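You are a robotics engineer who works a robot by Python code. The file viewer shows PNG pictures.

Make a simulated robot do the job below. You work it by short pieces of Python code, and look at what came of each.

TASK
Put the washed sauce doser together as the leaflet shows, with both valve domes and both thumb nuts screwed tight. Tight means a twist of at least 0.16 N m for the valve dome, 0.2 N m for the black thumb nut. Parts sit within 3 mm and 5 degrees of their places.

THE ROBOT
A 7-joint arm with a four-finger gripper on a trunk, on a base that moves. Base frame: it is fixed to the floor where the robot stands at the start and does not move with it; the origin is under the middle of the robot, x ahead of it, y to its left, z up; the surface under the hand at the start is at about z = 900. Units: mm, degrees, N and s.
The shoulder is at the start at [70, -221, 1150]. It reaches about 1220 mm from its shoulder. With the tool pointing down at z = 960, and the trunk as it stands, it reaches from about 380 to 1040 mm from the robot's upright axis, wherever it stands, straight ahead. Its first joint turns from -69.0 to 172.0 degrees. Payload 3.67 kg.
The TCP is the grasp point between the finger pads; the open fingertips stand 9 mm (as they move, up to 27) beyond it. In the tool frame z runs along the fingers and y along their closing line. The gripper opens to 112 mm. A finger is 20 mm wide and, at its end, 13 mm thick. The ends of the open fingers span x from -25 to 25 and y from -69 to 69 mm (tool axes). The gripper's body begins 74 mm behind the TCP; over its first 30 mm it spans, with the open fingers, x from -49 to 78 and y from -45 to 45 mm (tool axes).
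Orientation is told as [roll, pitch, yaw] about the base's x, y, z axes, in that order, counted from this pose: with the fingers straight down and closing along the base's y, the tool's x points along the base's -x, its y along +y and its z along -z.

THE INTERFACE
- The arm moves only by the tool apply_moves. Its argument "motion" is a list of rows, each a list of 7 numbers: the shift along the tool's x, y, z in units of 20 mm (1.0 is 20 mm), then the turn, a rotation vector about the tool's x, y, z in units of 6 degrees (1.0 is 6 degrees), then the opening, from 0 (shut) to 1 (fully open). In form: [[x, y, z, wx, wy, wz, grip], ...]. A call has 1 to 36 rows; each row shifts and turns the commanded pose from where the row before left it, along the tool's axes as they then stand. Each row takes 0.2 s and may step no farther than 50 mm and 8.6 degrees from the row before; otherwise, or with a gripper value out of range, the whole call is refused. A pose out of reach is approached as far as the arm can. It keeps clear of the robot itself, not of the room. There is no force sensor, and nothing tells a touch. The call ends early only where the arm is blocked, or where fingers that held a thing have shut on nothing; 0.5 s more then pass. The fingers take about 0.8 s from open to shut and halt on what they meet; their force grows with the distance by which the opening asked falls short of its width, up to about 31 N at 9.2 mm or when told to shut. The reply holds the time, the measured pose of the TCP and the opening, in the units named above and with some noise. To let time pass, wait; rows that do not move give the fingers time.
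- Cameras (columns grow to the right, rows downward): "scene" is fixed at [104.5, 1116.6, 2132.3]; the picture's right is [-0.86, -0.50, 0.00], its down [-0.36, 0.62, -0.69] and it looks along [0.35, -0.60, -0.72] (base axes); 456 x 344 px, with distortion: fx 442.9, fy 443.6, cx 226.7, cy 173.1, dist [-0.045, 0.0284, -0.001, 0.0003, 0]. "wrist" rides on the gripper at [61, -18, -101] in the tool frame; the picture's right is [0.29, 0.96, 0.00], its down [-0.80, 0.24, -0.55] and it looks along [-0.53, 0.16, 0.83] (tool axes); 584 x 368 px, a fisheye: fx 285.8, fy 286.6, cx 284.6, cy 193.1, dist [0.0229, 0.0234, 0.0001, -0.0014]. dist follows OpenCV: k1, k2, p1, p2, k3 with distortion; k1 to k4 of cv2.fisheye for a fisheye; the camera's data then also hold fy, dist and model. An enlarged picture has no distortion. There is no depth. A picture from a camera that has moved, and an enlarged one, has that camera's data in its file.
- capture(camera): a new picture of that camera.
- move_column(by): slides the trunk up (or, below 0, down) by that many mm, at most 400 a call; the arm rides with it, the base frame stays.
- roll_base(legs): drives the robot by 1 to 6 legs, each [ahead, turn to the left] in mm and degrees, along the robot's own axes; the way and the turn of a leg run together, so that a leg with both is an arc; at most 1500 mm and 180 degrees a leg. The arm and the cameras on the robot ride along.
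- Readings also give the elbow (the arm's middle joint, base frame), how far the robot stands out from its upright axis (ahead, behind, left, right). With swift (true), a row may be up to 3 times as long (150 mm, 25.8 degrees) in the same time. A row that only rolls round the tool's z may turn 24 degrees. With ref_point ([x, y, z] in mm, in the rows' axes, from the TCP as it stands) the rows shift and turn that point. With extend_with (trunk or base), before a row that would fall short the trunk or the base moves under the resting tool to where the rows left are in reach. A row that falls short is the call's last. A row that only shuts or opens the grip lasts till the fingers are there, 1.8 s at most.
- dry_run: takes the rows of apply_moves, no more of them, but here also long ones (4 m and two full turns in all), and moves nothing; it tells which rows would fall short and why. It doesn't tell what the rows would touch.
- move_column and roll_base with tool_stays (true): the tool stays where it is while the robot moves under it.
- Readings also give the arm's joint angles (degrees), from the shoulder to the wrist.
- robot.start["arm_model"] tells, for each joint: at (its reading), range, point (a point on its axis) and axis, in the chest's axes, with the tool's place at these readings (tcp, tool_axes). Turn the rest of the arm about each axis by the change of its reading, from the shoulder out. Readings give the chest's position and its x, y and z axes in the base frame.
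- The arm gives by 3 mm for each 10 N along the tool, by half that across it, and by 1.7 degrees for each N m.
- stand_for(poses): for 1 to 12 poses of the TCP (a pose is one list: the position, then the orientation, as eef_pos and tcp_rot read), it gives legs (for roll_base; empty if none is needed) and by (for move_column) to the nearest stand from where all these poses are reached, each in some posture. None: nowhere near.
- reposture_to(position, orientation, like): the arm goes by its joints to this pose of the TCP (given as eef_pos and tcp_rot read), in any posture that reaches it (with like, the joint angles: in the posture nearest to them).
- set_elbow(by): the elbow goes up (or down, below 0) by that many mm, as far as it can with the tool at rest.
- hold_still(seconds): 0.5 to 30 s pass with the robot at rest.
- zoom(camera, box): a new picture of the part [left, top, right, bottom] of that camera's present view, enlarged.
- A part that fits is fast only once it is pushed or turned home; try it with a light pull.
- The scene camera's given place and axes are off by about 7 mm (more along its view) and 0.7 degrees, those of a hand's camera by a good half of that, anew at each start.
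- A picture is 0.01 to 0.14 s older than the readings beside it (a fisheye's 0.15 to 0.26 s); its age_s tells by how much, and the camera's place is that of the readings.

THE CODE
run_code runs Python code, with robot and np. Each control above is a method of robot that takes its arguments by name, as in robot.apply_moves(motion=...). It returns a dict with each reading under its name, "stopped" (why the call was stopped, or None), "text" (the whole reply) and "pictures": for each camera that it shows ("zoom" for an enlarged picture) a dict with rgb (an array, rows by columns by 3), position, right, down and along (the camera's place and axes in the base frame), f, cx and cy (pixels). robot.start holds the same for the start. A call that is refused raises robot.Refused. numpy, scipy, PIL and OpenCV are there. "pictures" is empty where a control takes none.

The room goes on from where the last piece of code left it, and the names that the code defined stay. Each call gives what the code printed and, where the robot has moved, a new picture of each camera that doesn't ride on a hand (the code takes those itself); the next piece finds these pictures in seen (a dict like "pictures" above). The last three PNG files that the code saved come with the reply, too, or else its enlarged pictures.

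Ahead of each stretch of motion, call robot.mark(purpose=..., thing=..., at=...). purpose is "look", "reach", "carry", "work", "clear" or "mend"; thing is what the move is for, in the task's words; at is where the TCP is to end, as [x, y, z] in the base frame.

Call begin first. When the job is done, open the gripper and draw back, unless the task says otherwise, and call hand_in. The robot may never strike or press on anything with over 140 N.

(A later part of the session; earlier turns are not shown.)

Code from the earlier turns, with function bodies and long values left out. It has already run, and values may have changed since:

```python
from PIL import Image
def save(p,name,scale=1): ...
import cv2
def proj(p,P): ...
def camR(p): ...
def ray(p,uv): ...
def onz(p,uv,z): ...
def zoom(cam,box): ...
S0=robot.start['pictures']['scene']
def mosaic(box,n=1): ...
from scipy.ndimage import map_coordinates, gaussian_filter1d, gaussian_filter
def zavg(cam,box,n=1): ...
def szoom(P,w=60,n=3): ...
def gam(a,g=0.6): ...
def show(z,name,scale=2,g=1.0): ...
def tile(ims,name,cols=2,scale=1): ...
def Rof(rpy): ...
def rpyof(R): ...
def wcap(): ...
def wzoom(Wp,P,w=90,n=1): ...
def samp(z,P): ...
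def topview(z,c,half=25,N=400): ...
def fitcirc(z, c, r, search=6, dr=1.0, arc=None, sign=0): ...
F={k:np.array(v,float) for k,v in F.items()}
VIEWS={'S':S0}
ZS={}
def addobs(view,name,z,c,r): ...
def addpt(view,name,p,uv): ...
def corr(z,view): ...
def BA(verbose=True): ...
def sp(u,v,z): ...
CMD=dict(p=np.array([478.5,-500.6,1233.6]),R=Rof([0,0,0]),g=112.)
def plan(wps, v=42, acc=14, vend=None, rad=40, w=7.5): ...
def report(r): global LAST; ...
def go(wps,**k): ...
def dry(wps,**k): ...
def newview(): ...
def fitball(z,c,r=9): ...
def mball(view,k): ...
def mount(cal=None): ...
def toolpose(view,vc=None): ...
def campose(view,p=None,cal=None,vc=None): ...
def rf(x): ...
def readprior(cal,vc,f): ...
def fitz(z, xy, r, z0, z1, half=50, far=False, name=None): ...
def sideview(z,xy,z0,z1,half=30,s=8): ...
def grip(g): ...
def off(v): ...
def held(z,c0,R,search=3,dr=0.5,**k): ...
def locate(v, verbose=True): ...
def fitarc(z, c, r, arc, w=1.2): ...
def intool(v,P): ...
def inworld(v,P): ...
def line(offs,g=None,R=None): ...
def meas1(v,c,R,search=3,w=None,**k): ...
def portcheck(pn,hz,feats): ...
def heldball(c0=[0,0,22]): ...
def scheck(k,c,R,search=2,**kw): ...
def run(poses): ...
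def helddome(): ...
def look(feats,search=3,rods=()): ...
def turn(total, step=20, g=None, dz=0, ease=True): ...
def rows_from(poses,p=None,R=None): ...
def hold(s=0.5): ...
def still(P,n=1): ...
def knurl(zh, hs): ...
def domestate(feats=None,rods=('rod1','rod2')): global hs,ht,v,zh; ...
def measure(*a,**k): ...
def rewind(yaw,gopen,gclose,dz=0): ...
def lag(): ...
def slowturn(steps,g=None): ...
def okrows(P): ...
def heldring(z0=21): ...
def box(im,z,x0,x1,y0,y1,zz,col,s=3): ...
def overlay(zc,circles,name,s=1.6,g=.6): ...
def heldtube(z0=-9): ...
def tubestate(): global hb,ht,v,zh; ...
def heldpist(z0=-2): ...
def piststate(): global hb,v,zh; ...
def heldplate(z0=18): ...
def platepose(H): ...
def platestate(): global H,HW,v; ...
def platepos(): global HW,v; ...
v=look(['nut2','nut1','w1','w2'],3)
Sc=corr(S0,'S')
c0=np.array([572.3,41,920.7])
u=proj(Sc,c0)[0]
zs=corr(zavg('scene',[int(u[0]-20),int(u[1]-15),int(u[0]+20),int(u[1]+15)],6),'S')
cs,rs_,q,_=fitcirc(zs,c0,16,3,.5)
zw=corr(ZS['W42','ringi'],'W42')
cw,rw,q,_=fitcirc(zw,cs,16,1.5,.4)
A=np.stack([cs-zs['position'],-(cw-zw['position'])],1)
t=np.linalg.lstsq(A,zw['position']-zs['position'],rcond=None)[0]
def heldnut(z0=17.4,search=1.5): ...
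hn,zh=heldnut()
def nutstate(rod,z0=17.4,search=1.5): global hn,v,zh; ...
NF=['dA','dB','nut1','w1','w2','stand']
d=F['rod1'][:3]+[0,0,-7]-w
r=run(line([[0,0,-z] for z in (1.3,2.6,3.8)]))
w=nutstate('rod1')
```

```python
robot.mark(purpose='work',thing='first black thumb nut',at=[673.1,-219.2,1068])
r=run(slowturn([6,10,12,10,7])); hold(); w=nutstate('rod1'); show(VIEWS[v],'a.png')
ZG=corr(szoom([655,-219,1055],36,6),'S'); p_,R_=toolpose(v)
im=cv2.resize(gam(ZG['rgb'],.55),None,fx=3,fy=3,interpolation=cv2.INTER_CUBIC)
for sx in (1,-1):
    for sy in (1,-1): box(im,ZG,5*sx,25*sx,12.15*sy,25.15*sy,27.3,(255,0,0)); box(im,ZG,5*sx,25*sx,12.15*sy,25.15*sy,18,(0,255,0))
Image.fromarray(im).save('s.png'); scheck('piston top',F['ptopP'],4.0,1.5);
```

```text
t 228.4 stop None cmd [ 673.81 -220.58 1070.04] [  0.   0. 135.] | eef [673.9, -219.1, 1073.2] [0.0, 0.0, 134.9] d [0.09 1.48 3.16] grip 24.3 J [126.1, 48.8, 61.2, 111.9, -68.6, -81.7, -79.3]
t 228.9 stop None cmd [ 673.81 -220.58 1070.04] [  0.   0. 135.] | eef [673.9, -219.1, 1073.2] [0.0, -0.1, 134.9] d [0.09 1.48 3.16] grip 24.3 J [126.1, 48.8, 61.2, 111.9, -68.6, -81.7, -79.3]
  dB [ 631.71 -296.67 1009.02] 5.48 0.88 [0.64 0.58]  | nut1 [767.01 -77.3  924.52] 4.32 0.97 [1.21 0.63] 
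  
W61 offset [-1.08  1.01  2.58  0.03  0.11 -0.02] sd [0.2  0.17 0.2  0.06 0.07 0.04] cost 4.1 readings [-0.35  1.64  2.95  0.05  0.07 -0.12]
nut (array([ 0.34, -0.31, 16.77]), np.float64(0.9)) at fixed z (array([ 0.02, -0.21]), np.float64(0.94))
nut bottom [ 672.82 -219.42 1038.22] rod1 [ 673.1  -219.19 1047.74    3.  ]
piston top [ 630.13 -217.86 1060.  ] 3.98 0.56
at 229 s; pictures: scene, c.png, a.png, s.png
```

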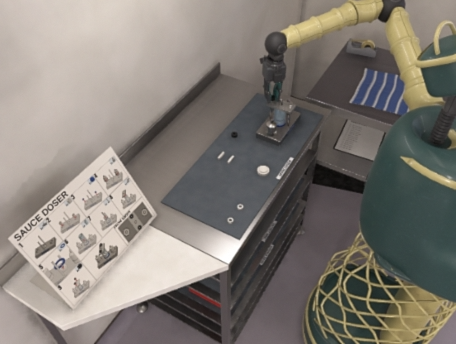

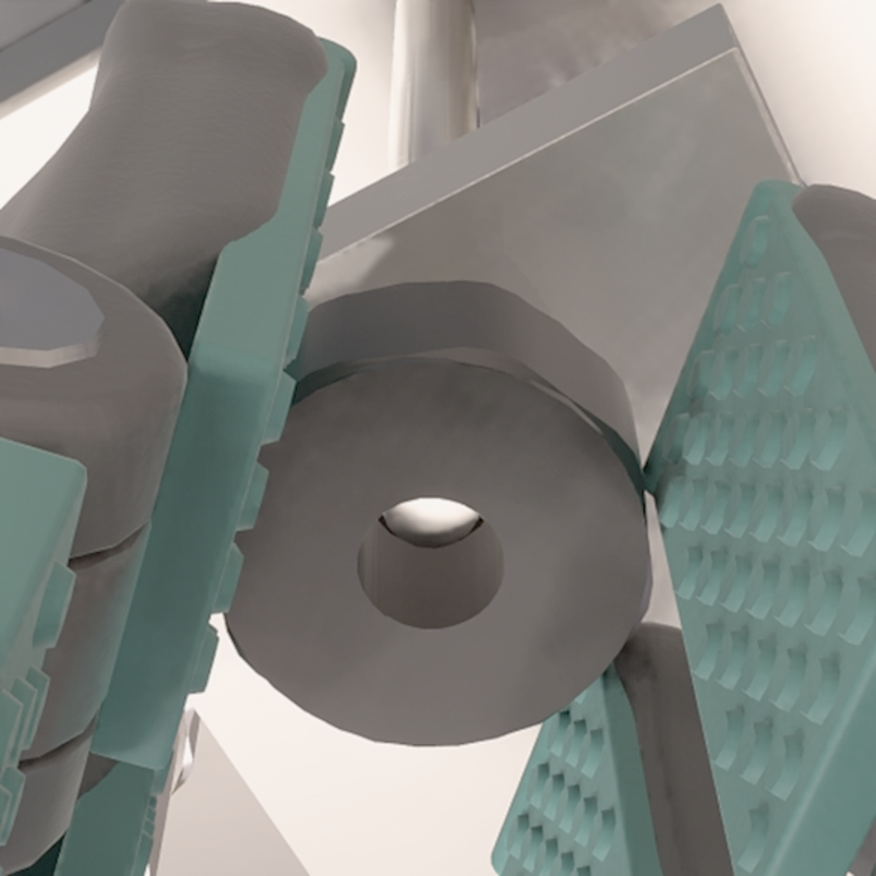

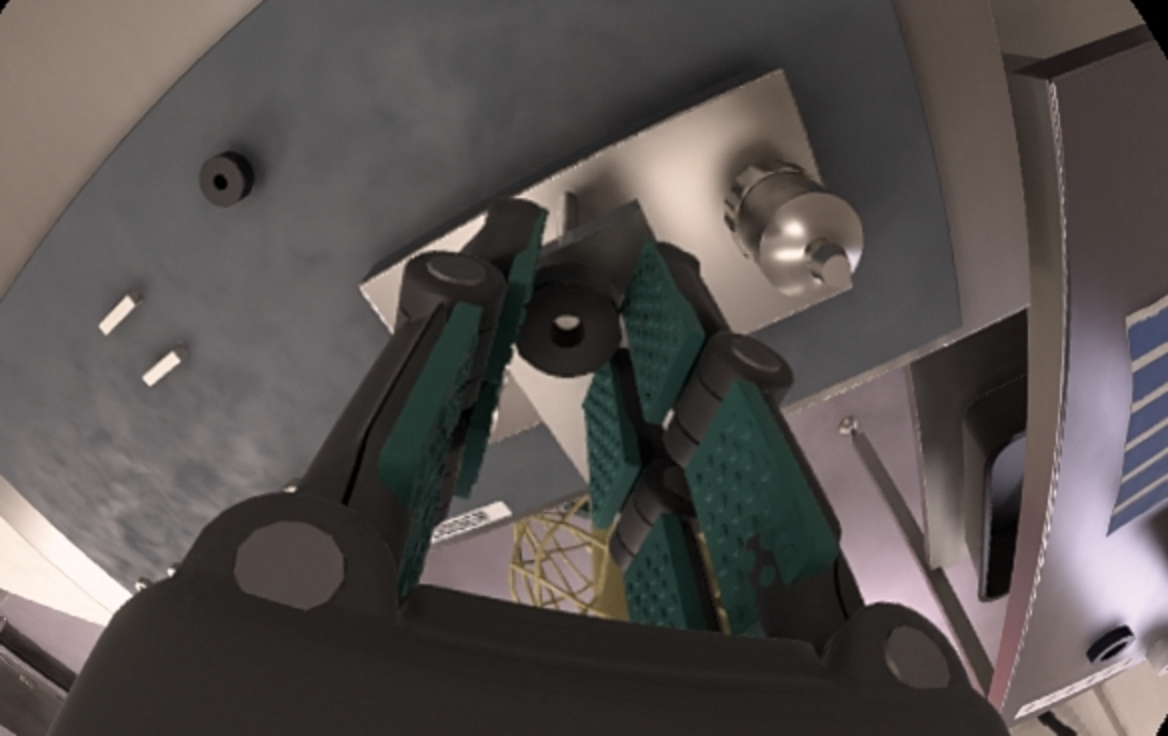

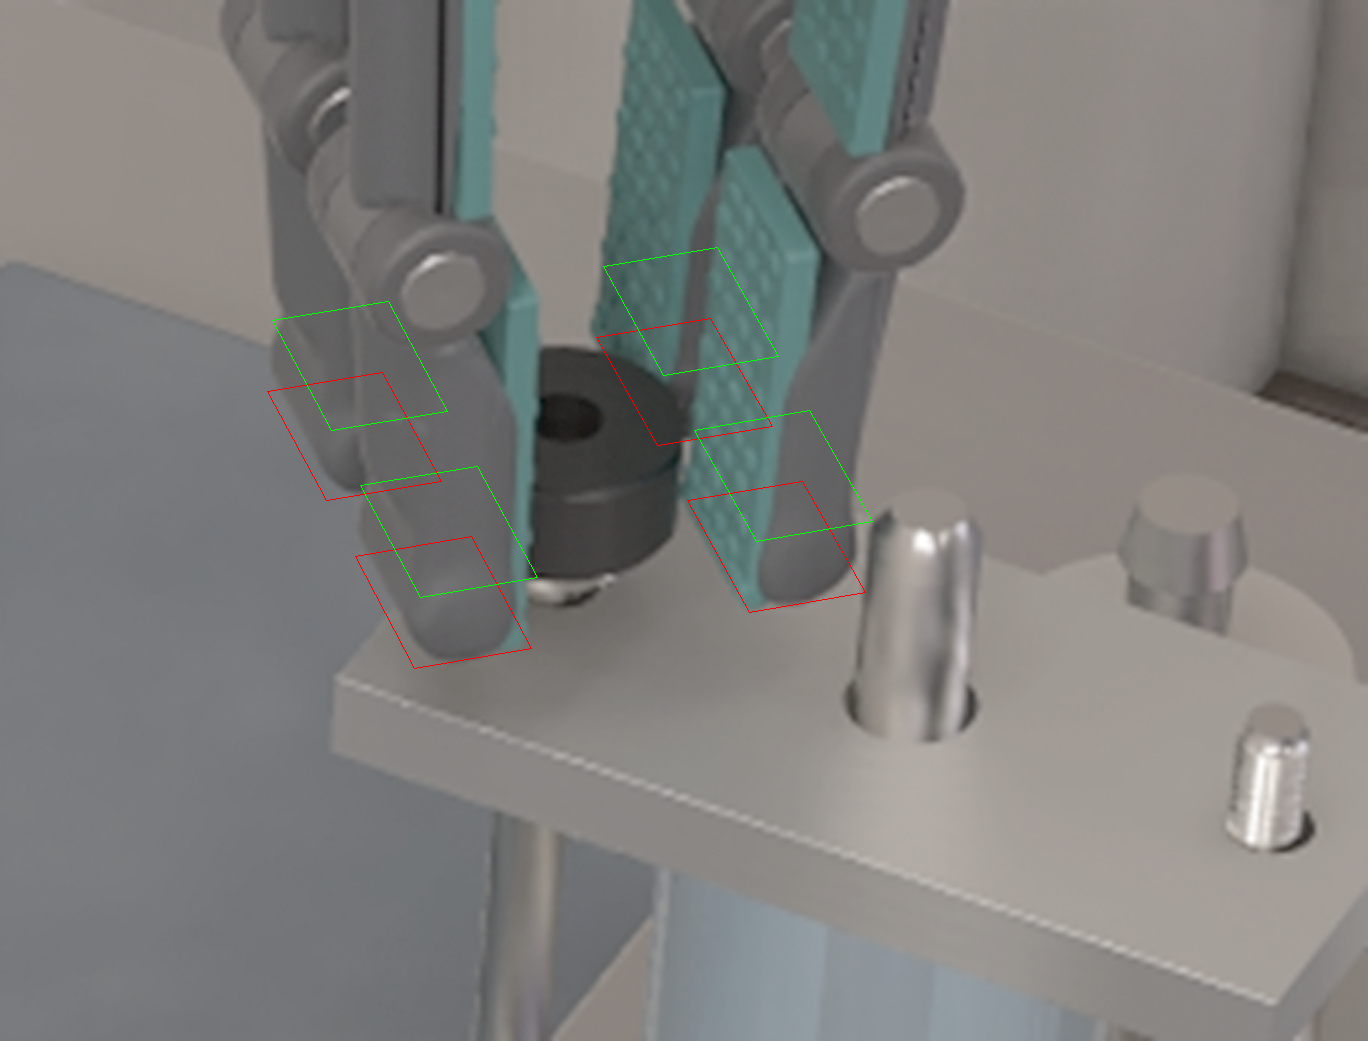

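```python
r=run(turn(225,16)); hold(); w=nutstate('rod1'); show(VIEWS[v],'a.png'); print(r['text'])
```

```text
t 232.4 stop None cmd [ 673.81 -220.58 1070.04] [  0.   0. -90.] | eef [673.1, -218.6, 1071.9] [0.2, 0.2, -90.3] d [-0.71  1.98  1.86] grip 24.3 J [146.8, 33.7, 30.5, 112.2, -50.6, -61.0, 133.4]
t 232.9 stop None cmd [ 673.81 -220.58 1070.04] [  0.   0. -90.] | eef [673.1, -218.6, 1071.9] [0.2, 0.2, -90.4] d [-0.71  1.98  1.86] grip 24.3 J [146.9, 33.7, 30.5, 112.2, -50.6, -60.9, 133.5]
  
  rod2 [ 588.92 -218.3  1047.74] 3.01 0.78 [-0.23  0.95] 
W62 offset [-0.39  1.13  2.17  0.24 -0.13 -0.24] sd [0.25 0.24 0.43 0.07 0.07 0.07] cost 4.7 readings [-0.77  2.07  2.13  0.28 -0.15 -0.3 ]
nut (array([ 0.56, -0.35, 16.41]), np.float64(0.8777777777777778)) at fixed z (array([ 0.04, -0.2 ]), np.float64(0.95))
nut bottom [ 673.3  -219.26 1037.81] rod1 [ 673.1  -219.19 1047.74    3.  ]
time: 232.4
eef_pos: [673.1, -218.6, 1071.9]
tcp_rot: [0.2, 0.2, -90.3]
grip_width: 24.3
joint angles: [146.8, 33.7, 30.5, 112.2, -50.6, -61.0, 133.4]
elbow: [339.2, -495.2, 1504.6]
joints allow a turn about the tool's z of: [100.0, -320.0]
trunk travel left (down, up): [-598.0, 242.0]
robot x, y, heading: [-1.9, -0.4, -0.1]
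stands out: [740.0, 280.0, 300.0, 590.0]
chest position: [0.6, -0.5, 1151.0]
chest axes: [[1.0, 0.0, 0.0001], [0.0, 1.0, 0.0001], [-0.0001, -0.0001, 1.0]]
at 233 s; pictures: scene, r.png, c.png, a.png
```

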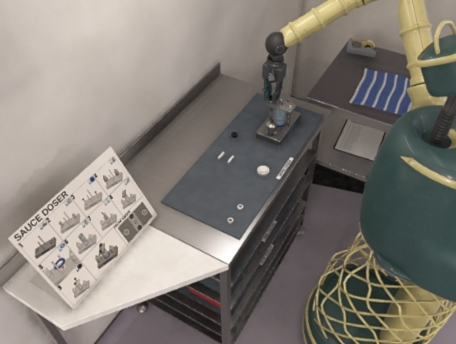

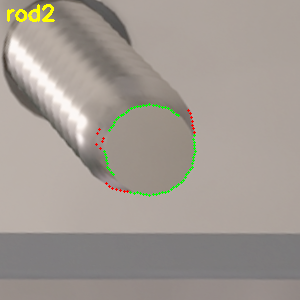

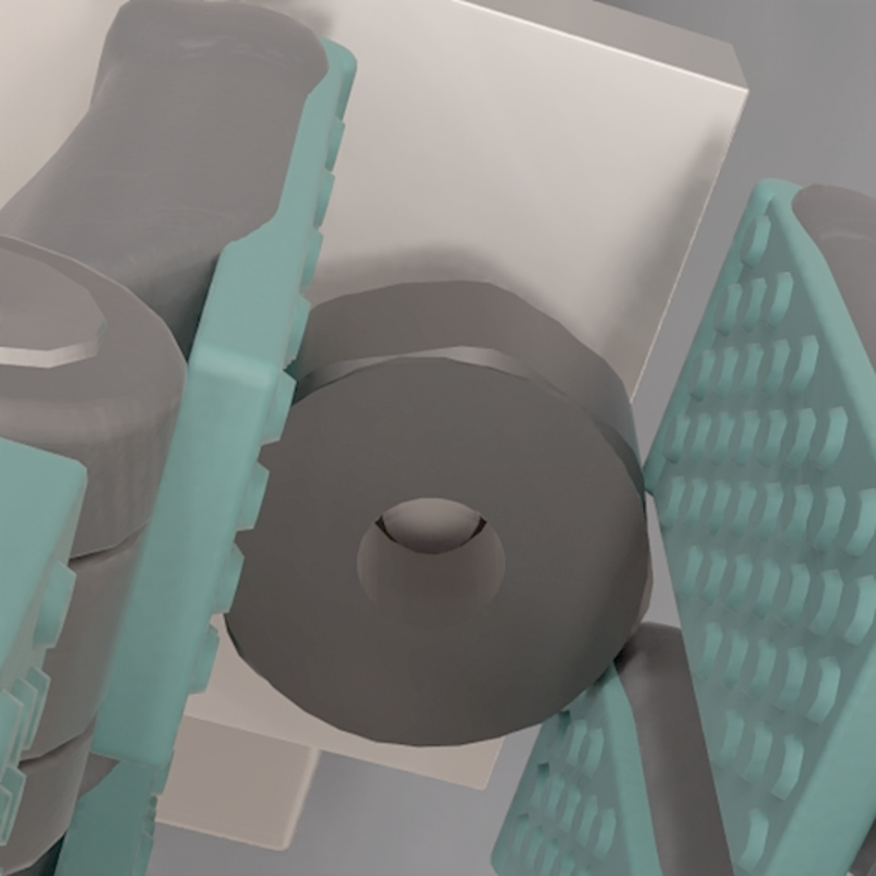

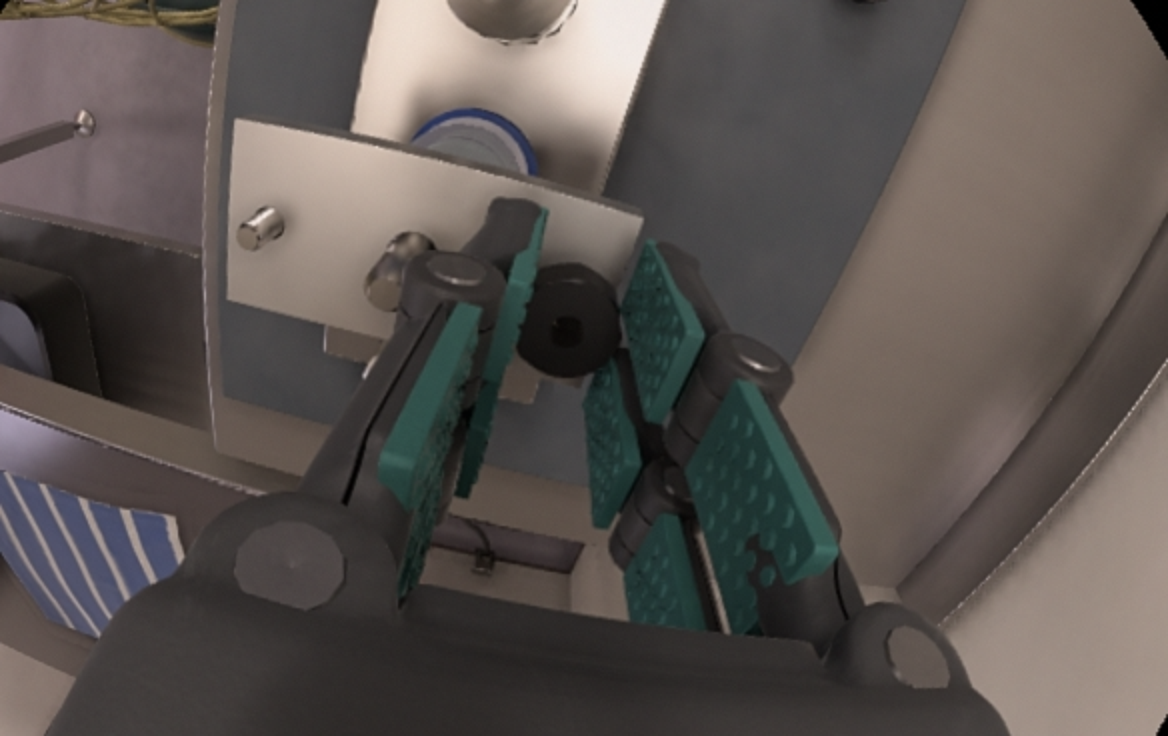

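```python
def nutrewind(yaw,z,gopen=34,lift=1095):
    p=CMD['p'].copy(); y=CMD['rpy'][2]; P=[(p.copy(),CMD['R'],gopen)]; z0=p[2]
    for k,a in ((.45,4),(1,8)):
        y+=a; P.append((np.r_[p[:2],z0+(lift-z0)*k],Rof([0,0,y]),gopen))
    T=yaw-14-y; n=int(np.ceil((T-28)/23.5))
    for a in [14]+[(T-28)/n]*n+[14]:
        y+=a; P.append((np.r_[p[:2],lift],Rof([0,0,y]),gopen))
    for k,a in ((.35,8),(.8,4.5),(1,1.5)):
        y+=a; P.append((np.r_[p[:2],lift+(z-lift)*k],Rof([0,0,y]),gopen))
    P.append((P[-1][0],P[-1][1],0)); return run(P)
nutrewind(195,1070.6); hold(); w=nutstate('rod1'); N0=zh
r=run(turn(300,17,dz=-1.05)); hold(); w=nutstate('rod1'); tile([gam(N0['rgb'],.5),gam(zh['rgb'],.5)],'c.png')
```

```text
t 237.6 stop None cmd [ 673.81 -220.58 1070.6 ] [   0.    0. -165.] | eef [673.9, -218.2, 1071.5] [-0.1, -0.1, -165.0] d [0.09 2.38 0.9 ] grip 24.8 J [120.4, 50.6, 68.3, 112.0, -71.5, -85.5, -138.0]
t 238.2 stop None cmd [ 673.81 -220.58 1070.6 ] [   0.    0. -165.] | eef [673.9, -218.2, 1071.5] [-0.1, -0.1, -165.0] d [0.09 2.38 0.9 ] grip 24.8 J [120.4, 50.5, 68.3, 111.9, -71.4, -85.5, -138.0]
  dA [ 631.68 -140.39 1009.05] 5.48 0.98 [0.49 0.91]  | stand [571.69  42.37 921.22] 15.91 0.87 [0.45 1.45] 
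  
W63 offset [-0.3   1.2   0.35  0.06  0.11  0.06] sd [0.26 0.15 0.38 0.05 0.07 0.05] cost 3.5 readings [0.23 2.1  0.5  0.14 0.13 0.02]
nut (array([-0.31, -0.32, 15.72]), np.float64(0.9)) at fixed z (array([-1.2 , -0.05]), np.float64(0.92))
nut bottom [ 672.27 -219.61 1036.55] rod1 [ 673.1  -219.19 1047.74    3.  ]
t 242.3 stop None cmd [ 673.81 -220.58 1069.55] [   0.    0. -105.] | eef [673.1, -218.1, 1071.2] [-0.3, 0.0, -105.4] d [-0.71  2.48  1.65] grip 24.8 J [146.3, 33.9, 31.1, 112.0, -50.9, -61.6, 148.9]
t 242.8 stop None cmd [ 673.81 -220.58 1069.55] [   0.    0. -105.] | eef [673.2, -218.1, 1071.2] [-0.3, 0.0, -105.4] d [-0.61  2.48  1.65] grip 24.8 J [146.3, 33.9, 31.1, 112.0, -50.9, -61.6, 149.0]
  
  
W64 offset [-1.02  2.85  0.88  0.07  0.24 -0.31] sd [0.53 0.53 0.53 0.07 0.07 0.07] cost 3.6 readings [-1.1   3.07  0.95  0.08  0.28 -0.36]
nut (array([-0.07, -0.38, 15.4 ]), np.float64(0.8555555555555555)) at fixed z (array([-1.09, -0.05]), np.float64(0.91))
nut bottom [ 672.31 -218.72 1036.03] rod1 [ 673.1  -219.19 1047.74    3.  ]
at 243 s; pictures: scene, b.png, r.png, c.png
```

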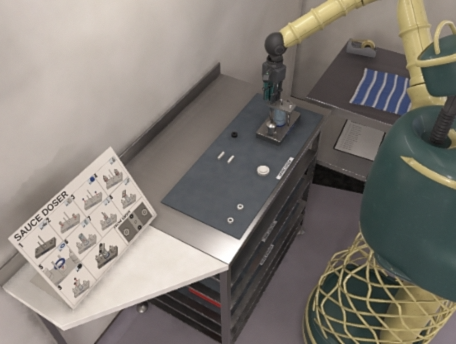

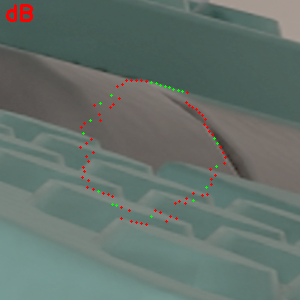

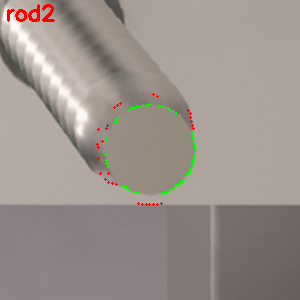

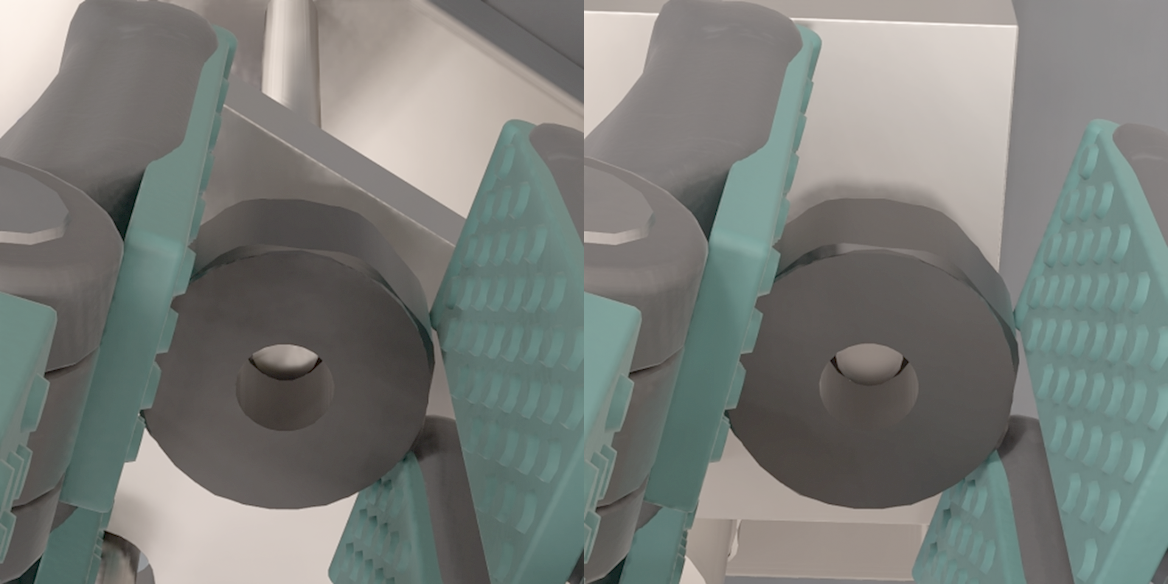

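```python
def gauge(zh=None):
    zh=zavg('wrist',[232,100,337,205],5) if zh is None else zh
    c=held(zh,[0,0,16.8],4.339,2,.25); f=fitz(corr(zh,'T'),c[0][:2],3.0,c[0][2]+.5,c[0][2]+10,35,True)
    print('nut in tool',c[0],round(c[1],2),'rod tip below nut top',[(round(a-c[0][2],2),b) for a,b in f[:3]]); return zh
gauge(N0); gauge(zh); IM=[]
for k in range(2):
    nutrewind(195,CMD['p'][2]+(.5 if k==0 else 0)); IM.append(gauge())
    r=run(turn(300,17,dz=-1.05)); print('lag',lag()); IM.append(gauge())
    if lag()>.1: break
tile([gam(z['rgb'],.5) for z in IM],'c.png')
```

```text
nut in tool [-0.71 -0.2  16.49] 0.9 rod tip below nut top [(np.float64(9.35), 5.23), (np.float64(7.0), 4.87), (np.float64(1.8), 0.16)]
nut in tool [-0.43 -0.27 16.09] 0.84 rod tip below nut top [(np.float64(5.85), 2.04), (np.float64(7.8), 1.97), (np.float64(6.7), 1.87)]
t 247.6 stop None cmd [ 673.81 -220.58 1070.05] [   0.    0. -165.] | eef [673.6, -219.4, 1070.1] [0.4, 0.0, -165.0] d [-0.21  1.18  0.05] grip 24.4 J [119.2, 50.7, 70.0, 112.1, -72.3, -86.6, -137.2]
nut in tool [-0.09 -0.18 17.06] 0.88 rod tip below nut top [(np.float64(7.35), 6.61), (np.float64(5.9), 3.45), (np.float64(1.2), 0.15)]
t 251.8 stop None cmd [ 673.81 -220.58 1069.  ] [   0.    0. -105.] | eef [672.9, -217.4, 1068.3] [0.1, 0.2, -105.6] d [-0.91  3.18 -0.7 ] grip 24.4 J [144.5, 36.4, 34.3, 112.2, -54.0, -63.7, 151.4]
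lag -0.6000000000000227
nut in tool [ 0.07 -0.27 16.82] 0.84 rod tip below nut top [(np.float64(5.4), 2.5), (np.float64(6.65), 1.65), (np.float64(1.25), 0.22)]
t 256.7 stop None cmd [ 673.81 -220.58 1069.  ] [   0.    0. -165.] | eef [673.1, -218.8, 1071.7] [0.0, -0.1, -165.3] d [-0.71  1.78  2.7 ] grip 24.4 J [117.7, 51.2, 71.9, 112.1, -72.7, -87.5, -137.0]
nut in tool [ 0.51 -0.22 18.39] 0.79 rod tip below nut top [(np.float64(5.65), 5.48), (np.float64(7.9), 0.55), (np.float64(8.95), 0.14)]
t 261.0 stop None cmd [ 673.81 -220.58 1067.95] [   0.    0. -105.] | eef [673.4, -219.1, 1069.4] [0.0, 0.3, -105.7] d [-0.41  1.48  1.45] grip 24.4 J [142.1, 39.2, 38.3, 112.2, -57.0, -66.7, 153.7]
lag -0.7000000000000455
nut in tool [ 0.6  -0.28 17.97] 0.74 rod tip below nut top [(np.float64(3.8), 5.5), (np.float64(5.75), 0.8), (np.float64(3.05), 0.25)]
at 261 s; pictures: scene, c.png
```

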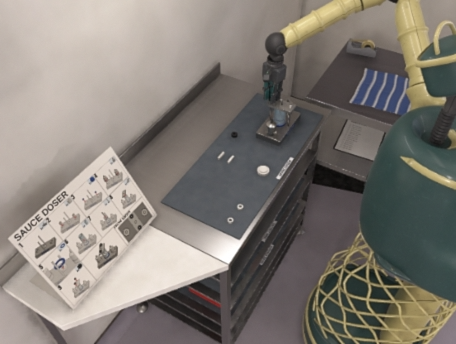

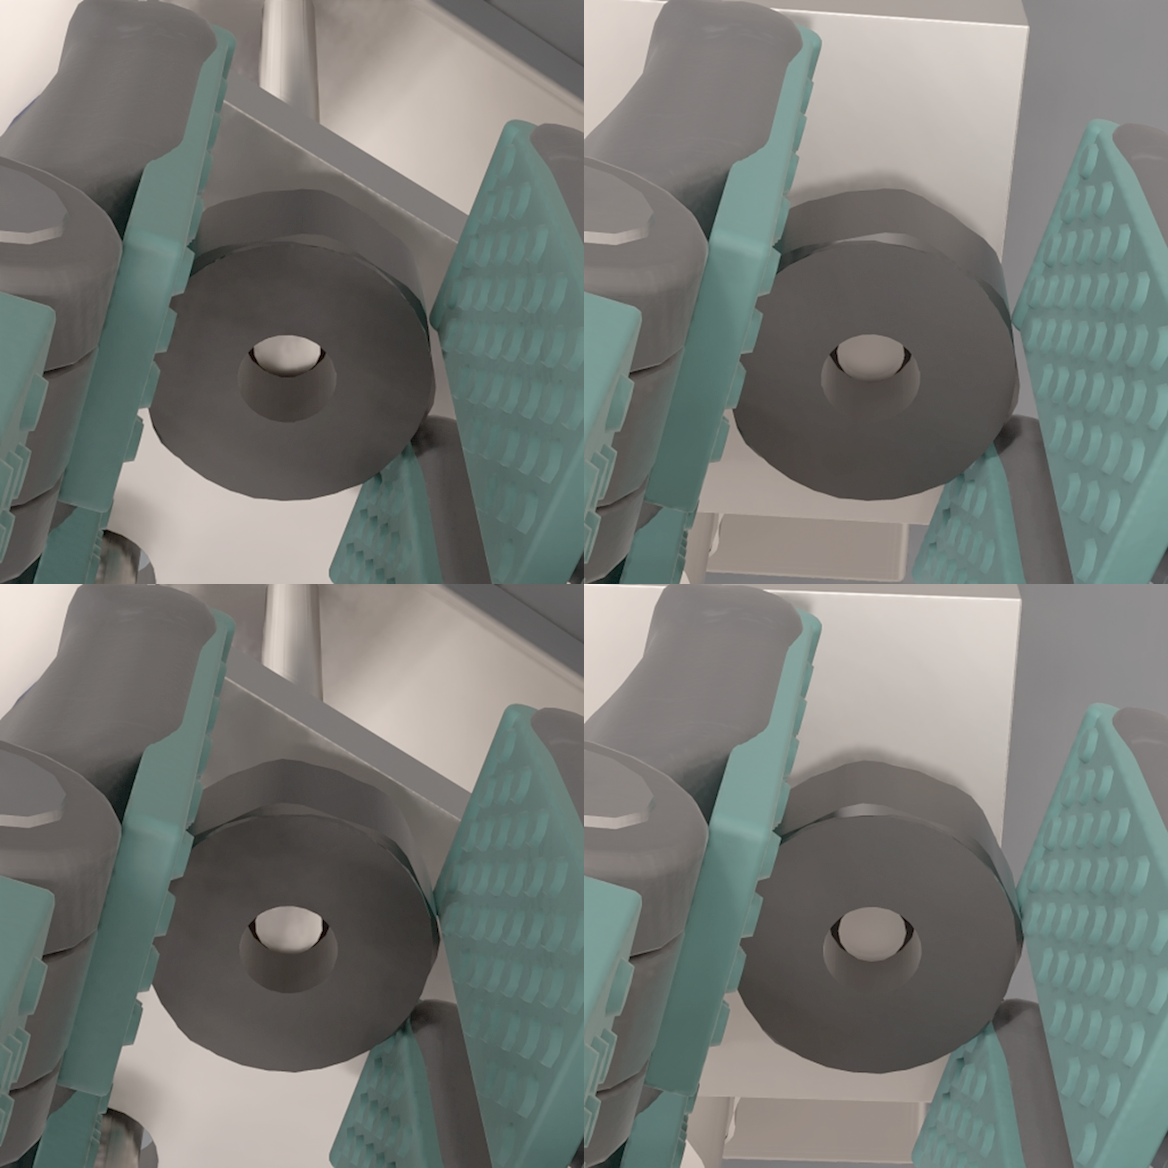

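```python
def lobes(zh):
    c=held(zh,[0,0,16.8],4.339,2.5,.25)[0]; zt=corr(zh,'T'); A=np.radians(np.arange(-80,40,0.5)); rr=np.arange(11.5,15,0.025)
    P=np.stack([c[0]+np.outer(rr,np.cos(A)),c[1]+np.outer(rr,np.sin(A)),np.full((len(rr),len(A)),c[2]+12)],-1)
    a=samp(zt,P); P[...,2]=c[2]; b=samp(zt,P)
    return cv2.resize(np.clip((np.concatenate([a,b],1)-60)*2,0,255).astype(np.uint8),None,fx=3,fy=1)
nutrewind(195,CMD['p'][2]-.5); LB=[lobes(gauge())]
r=run(turn(235,17,dz=-.8)); print('lag',lag()); LB.append(lobes(gauge()))
for k in range(4):
    r=run(slowturn([4.5,5,4,2,.5])); print('lag',lag()); LB.append(lobes(gauge()))
    if lag()>.25 and CMD['rpy'][2]<-70: break
tile(LB,'k.png',1)
```

```text
t 265.8 stop None cmd [ 673.81 -220.58 1067.45] [   0.    0. -165.] | eef [673.6, -216.9, 1069.1] [0.0, -0.2, -165.5] d [-0.21  3.68  1.65] grip 24.4 J [116.2, 51.5, 73.5, 112.1, -73.4, -88.3, -136.5]
nut in tool [ 0.09 -0.25 16.38] 0.79 rod tip below nut top [(np.float64(3.85), 10.45), (np.float64(5.65), 0.65), (np.float64(7.25), 0.18)]
t 269.2 stop None cmd [ 673.81 -220.58 1066.65] [  0.   0. -40.] | eef [674.5, -219.2, 1067.7] [0.0, 0.0, -40.4] d [0.69 1.38 1.05] grip 24.4 J [132.9, 45.6, 51.4, 112.2, -65.0, -75.5, 93.8]
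lag -0.40000000000006253
nut in tool [ 0.   -0.22 16.52] 0.72 rod tip below nut top [(np.float64(3.0), 14.91), (np.float64(4.8), 0.54), (np.float64(0.8), 0.12)]
t 270.3 stop None cmd [ 673.81 -220.58 1066.65] [  0.   0. -56.] | eef [674.6, -219.2, 1067.7] [-0.1, -0.1, -56.6] d [0.79 1.38 1.05] grip 24.4 J [134.3, 44.7, 49.3, 112.2, -63.9, -74.3, 109.2]
lag -0.6000000000000512
nut in tool [ 0.08 -0.26 16.41] 0.7 rod tip below nut top [(np.float64(2.95), 13.28), (np.float64(4.8), 0.36), (np.float64(1.25), 0.31)]
t 272.1 stop None cmd [ 673.81 -220.58 1066.65] [  0.   0. -72.] | eef [674.6, -219.2, 1067.6] [-0.2, -0.2, -72.6] d [0.79 1.38 0.95] grip 24.4 J [136.0, 43.7, 47.0, 112.2, -62.6, -72.9, 124.5]
lag -0.6000000000000512
nut in tool [ 0.2  -0.3  16.15] 0.68 rod tip below nut top [(np.float64(2.9), 11.1), (np.float64(1.05), 0.46), (np.float64(4.65), 0.34)]
t 273.3 stop None cmd [ 673.81 -220.58 1066.65] [  0.   0. -88.] | eef [674.6, -219.3, 1067.6] [-0.3, 0.0, -88.5] d [0.79 1.28 0.95] grip 24.4 J [137.7, 42.5, 44.5, 112.1, -61.1, -71.2, 139.2]
lag -0.5000000000000568
nut in tool [ 0.1  -0.26 16.37] 0.78 rod tip below nut top [(np.float64(2.85), 9.33), (np.float64(1.0), 0.48), (np.float64(4.65), 0.25)]
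t 274.5 stop None cmd [ 673.81 -220.58 1066.65] [   0.    0. -104.] | eef [674.6, -219.4, 1067.5] [-0.2, 0.2, -104.6] d [0.79 1.18 0.85] grip 24.4 J [139.4, 41.2, 41.9, 112.2, -59.5, -69.2, 154.3]
lag -0.6000000000000512
nut in tool [ 0.04 -0.26 16.49] 0.71 rod tip below nut top [(np.float64(2.8), 8.98), (np.float64(0.9), 0.28), (np.float64(1.75), 0.16)]
at 274 s; pictures: scene, k.png
```

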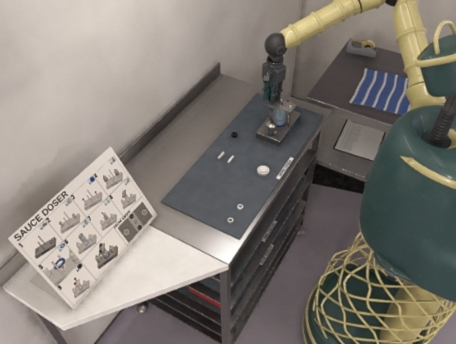

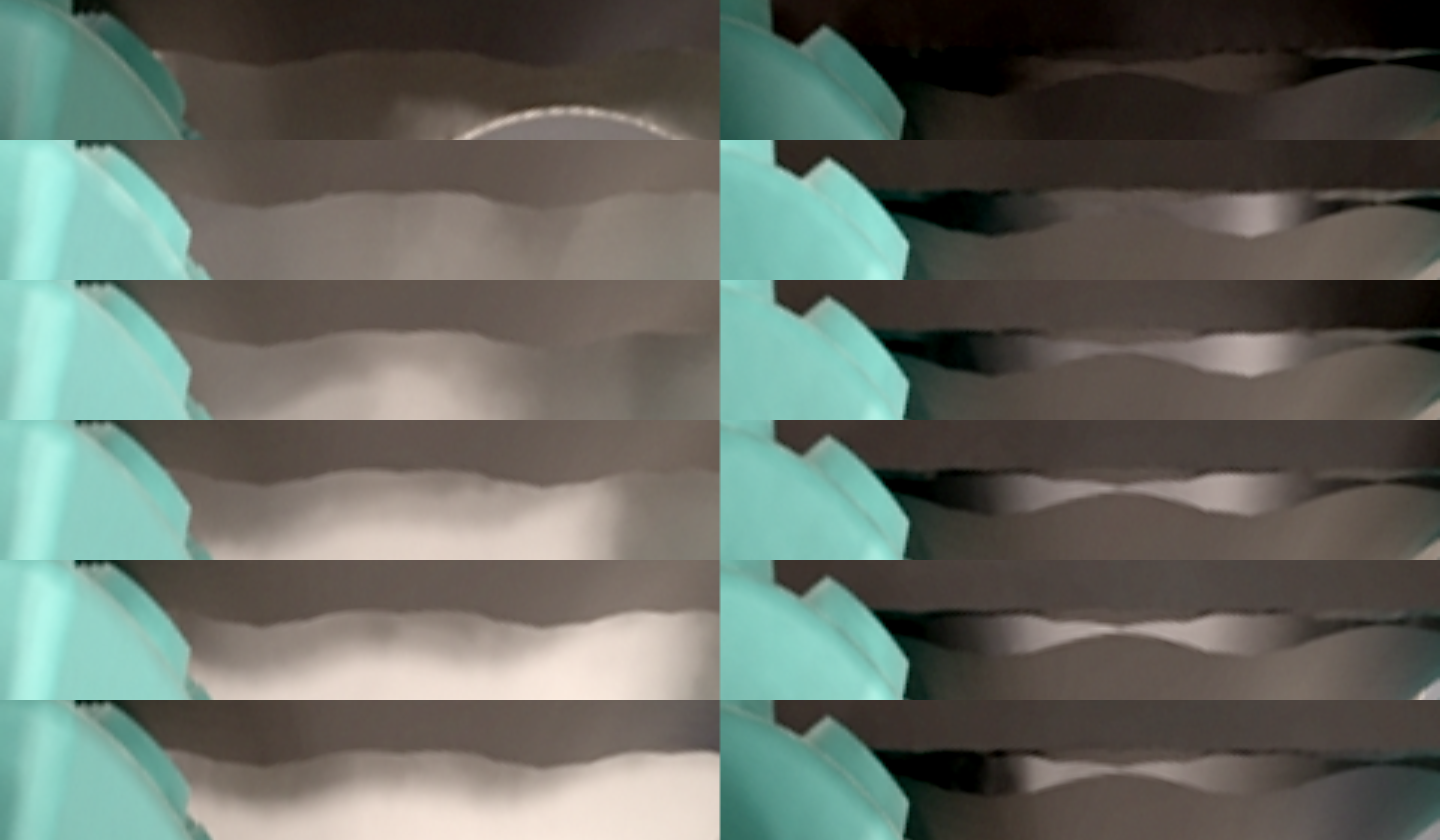

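```python
print(r['text']); LB=LB[-1:]
for k in range(4):
    P=slowturn([4.5,5,4,2,.5]); ok,t=okrows(P)
    if not ok: print(t); break
    r=run(P); print('lag',lag()); LB.append(lobes(gauge()))
    if lag()>.2: break
tile(LB,'k.png',1); show(szoom([655,-219,1040],40,6),'s.png',2.5,.55)
```

```text
time: 274.5
eef_pos: [674.6, -219.4, 1067.5]
tcp_rot: [-0.2, 0.2, -104.6]
grip_width: 24.4
joint angles: [139.4, 41.2, 41.9, 112.2, -59.5, -69.2, 154.3]
elbow: [356.8, -544.5, 1443.2]
joints allow a turn about the tool's z of: [80.0, -330.0]
trunk travel left (down, up): [-598.0, 242.0]
robot x, y, heading: [-1.9, -0.4, -0.1]
stands out: [738.0, 280.0, 300.0, 643.0]
chest position: [-0.5, -1.0, 1149.7]
chest axes: [[1.0, 0.0, -0.0004], [0.0, 1.0, 0.0003], [0.0004, -0.0003, 1.0]]
t 275.7 stop None cmd [ 673.81 -220.58 1066.65] [   0.    0. -120.] | eef [674.6, -219.4, 1067.4] [-0.3, 0.1, -120.5] d [0.79 1.18 0.75] grip 24.4 J [142.7, 38.2, 36.9, 112.2, -56.0, -65.7, 167.7]
lag -0.5000000000000853
nut in tool [ 0.12 -0.27 16.41] 0.7 rod tip below nut top [(np.float64(2.75), 10.87), (np.float64(1.5), 0.16), (np.float64(4.65), 0.15)]
t 277.1 stop None cmd [ 673.81 -220.58 1066.65] [   0.    0. -136.] | eef [674.5, -219.4, 1067.4] [-0.2, 0.1, -136.4] d [0.69 1.18 0.75] grip 24.4 J [151.1, 25.4, 21.3, 112.3, -40.4, -53.7, 171.5]
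lag -0.40000000000011937
nut in tool [-0.05 -0.18 16.78] 0.72 rod tip below nut top [(np.float64(2.65), 10.63), (np.float64(0.85), 0.15), (np.float64(3.45), 0.15)]
t 278.5 stop None cmd [ 673.81 -220.58 1066.65] [   0.    0. -152.] | eef [674.5, -219.3, 1067.4] [-0.1, 0.0, -152.6] d [0.69 1.28 0.75] grip 24.4 J [154.9, 12.1, 9.6, 112.2, -20.6, -46.1, 171.0]
lag -0.6000000000001364
nut in tool [-0.11 -0.18 16.85] 0.68 rod tip below nut top [(np.float64(2.6), 15.65), (np.float64(5.9), 0.71), (np.float64(6.75), 0.56)]
t 279.7 stop None cmd [ 673.81 -220.58 1066.65] [   0.    0. -168.] | eef [674.5, -219.3, 1067.4] [-0.2, 0.0, -168.7] d [0.69 1.28 0.75] grip 24.4 J [156.0, 1.8, 1.7, 112.2, -3.2, -43.9, 171.7]
lag -0.7000000000001592
nut in tool [-0.7  -0.01 17.9 ] 0.69 rod tip below nut top [(np.float64(2.55), 17.75), (np.float64(4.6), 0.19), (np.float64(1.0), 0.18)]
at 280 s; pictures: scene, k.png, s.png
```

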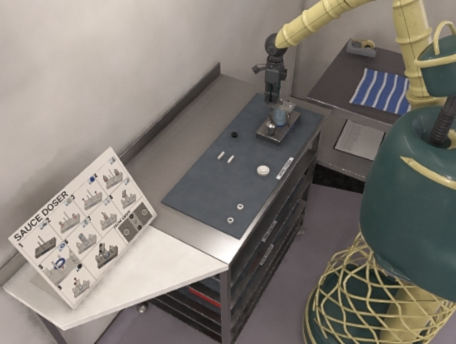

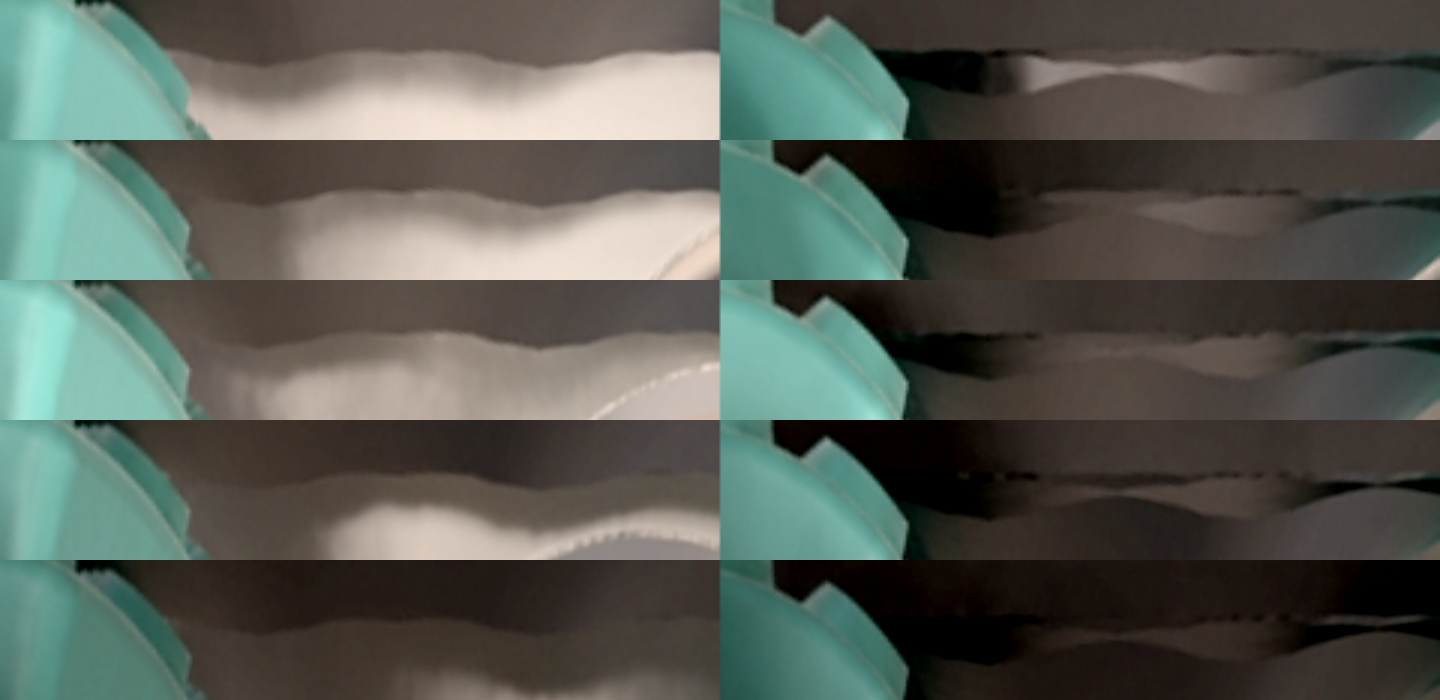

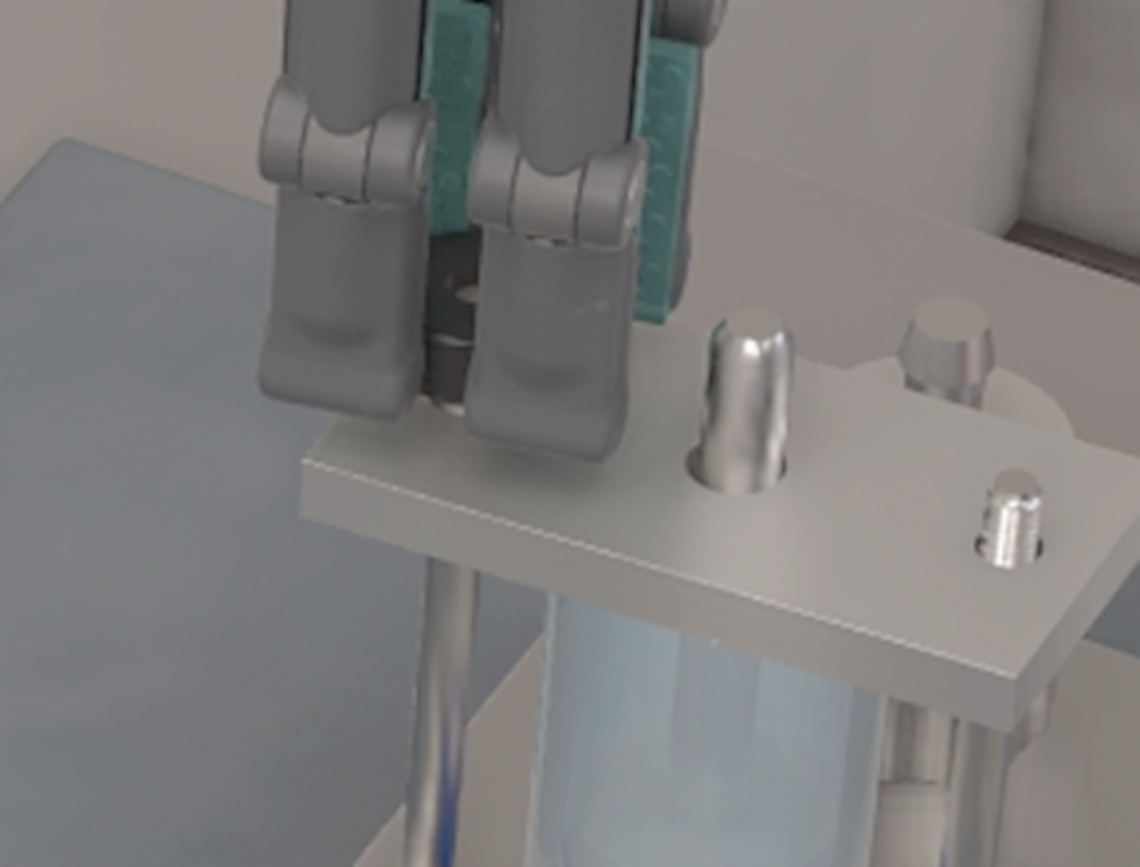

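```python
def faceview(z,s=10):
    X,Z=np.meshgrid(np.arange(695,568,-1/s),np.arange(1042,1015,-1/s/2))
    return samp(z,np.stack([X,np.full_like(X,-192.7),Z],-1)),X[0],Z[:,0]
def edges(z):
    V,X,Z=faceview(z); out=[]
    for xc in (680,665,650,635,620,605,590,582):
        m=np.abs(X-xc)<3; g=np.abs(gaussian_filter1d(V[:,m].mean((1,2)),4,order=1)); a=(Z>1030)&(Z<1038); b=(Z>1020)&(Z<1028)
        out.append((xc,round(Z[a][g[a].argmax()],2),round(Z[b][g[b].argmax()],2)))
    return V.astype(np.uint8),np.array(out).T
ZG2=corr(szoom([655,-219,1055],36,8),'S')
a,ea=edges(ZG); b,eb=edges(ZG2); print(ea);print(eb); tile([a,b],'k.png',1)
tile([gam(ZG['rgb'],.55),gam(ZG2['rgb'],.55)],'s.png',2,1.8)
```

```text
[[ 680.    665.    650.    635.    620.    605.    590.    582.  ]
 [1033.8  1033.85 1032.9  1032.9  1033.   1032.95 1032.9  1032.9 ]
 [1023.4  1023.4  1023.4  1023.5  1025.35 1023.2  1023.45 1026.55]]
[[ 680.    665.    650.    635.    620.    605.    590.    582.  ]
 [1032.   1032.7  1033.4  1033.05 1033.85 1034.5  1035.15 1035.5 ]
 [1021.65 1022.3  1023.   1023.65 1024.3  1024.95 1025.45 1025.95]]
at 280 s; pictures: k.png, s.png
```

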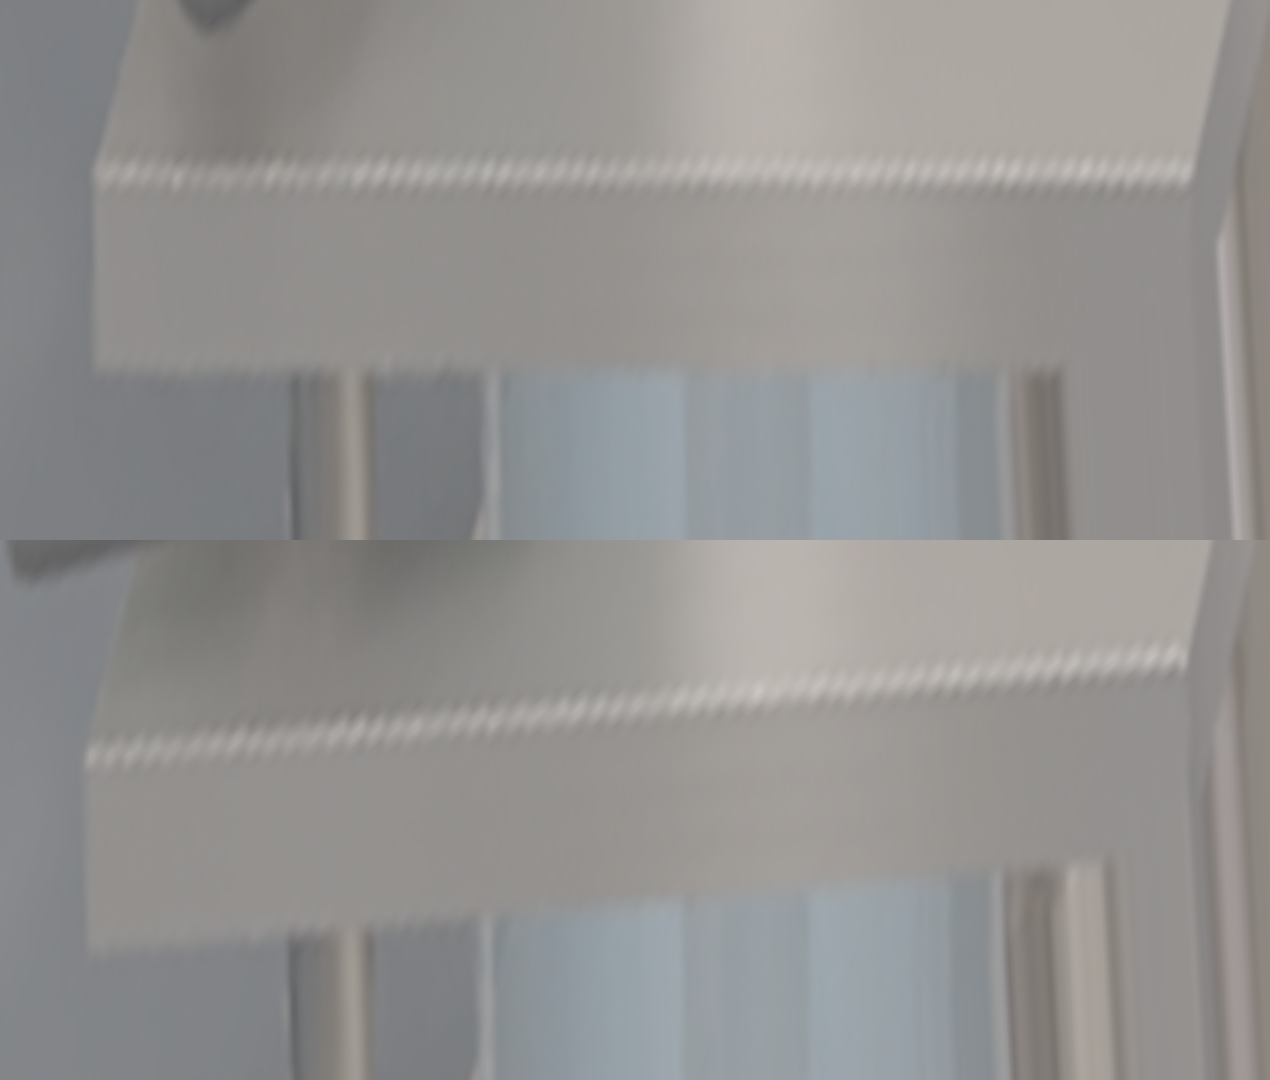

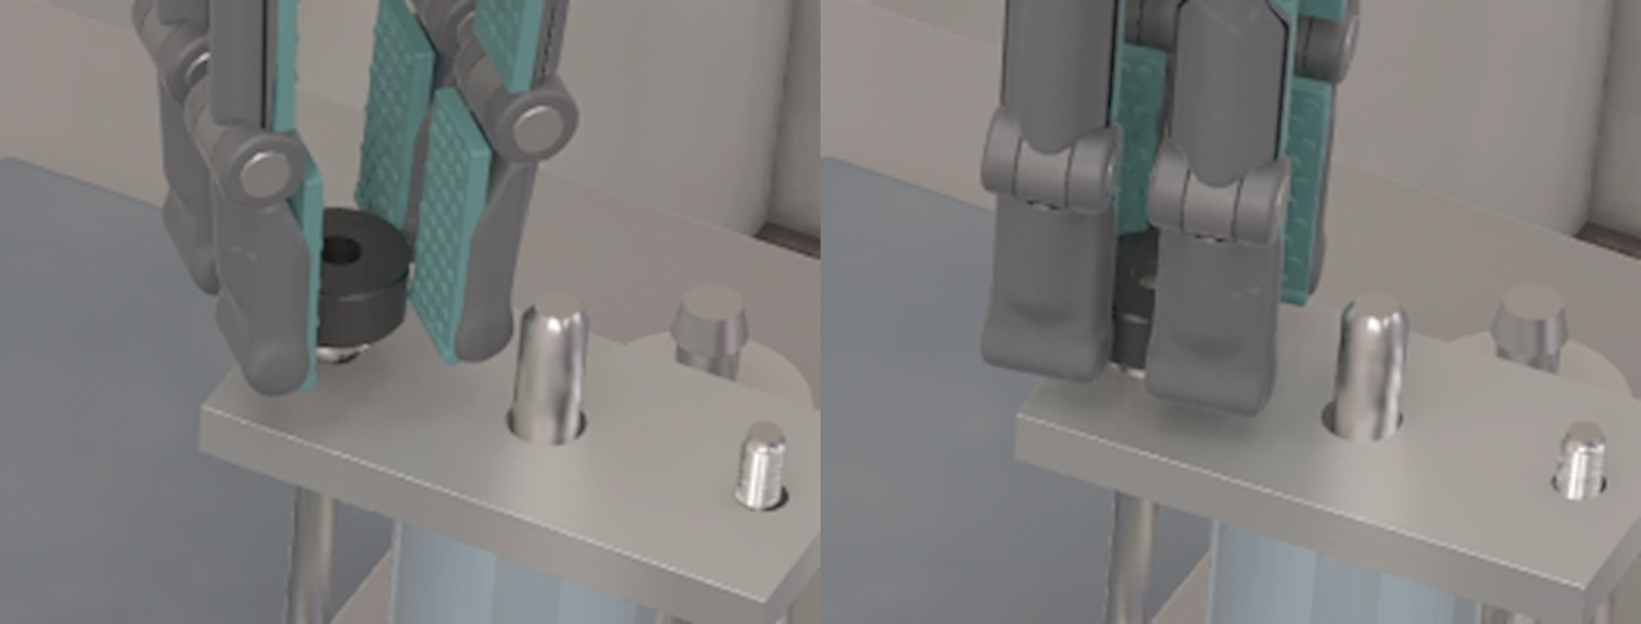

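```python
robot.mark(purpose='mend',thing='first black thumb nut',at=[673.1,-219.2,1068])
r=run(turn(-90,13)); hold(); gauge()
ZG2=corr(szoom([645,-219,1050],40,8),'S'); b,eb=edges(ZG2); print(eb); tile([a,b],'k.png',1); show(ZG2,'s.png',2,.55)
```

```text
t 281.6 stop None cmd [ 673.81 -220.58 1066.65] [  0.   0. -78.] | eef [674.6, -219.2, 1067.7] [-0.1, 0.0, -78.4] d [0.79 1.38 1.05] grip 24.4 J [153.8, 17.3, 14.1, 112.2, -29.3, -48.9, 104.3]
t 282.1 stop None cmd [ 673.81 -220.58 1066.65] [  0.   0. -78.] | eef [674.6, -219.2, 1067.7] [-0.2, 0.0, -78.4] d [0.79 1.38 1.05] grip 24.4 J [153.8, 17.4, 14.1, 112.1, -29.3, -49.0, 104.2]
nut in tool [ 0.17 -0.29 16.32] 0.7 rod tip below nut top [(np.float64(2.9), 10.42), (np.float64(1.05), 0.42), (np.float64(4.9), 0.29)]
[[ 680.    665.    650.    635.    620.    605.    590.    582.  ]
 [1033.2  1033.3  1033.5  1033.6  1032.8  1032.85 1032.95 1033.  ]
 [1022.65 1022.9  1023.05 1023.2  1024.7  1023.1  1023.45 1023.45]]
at 282 s; pictures: scene, k.png, s.png
```

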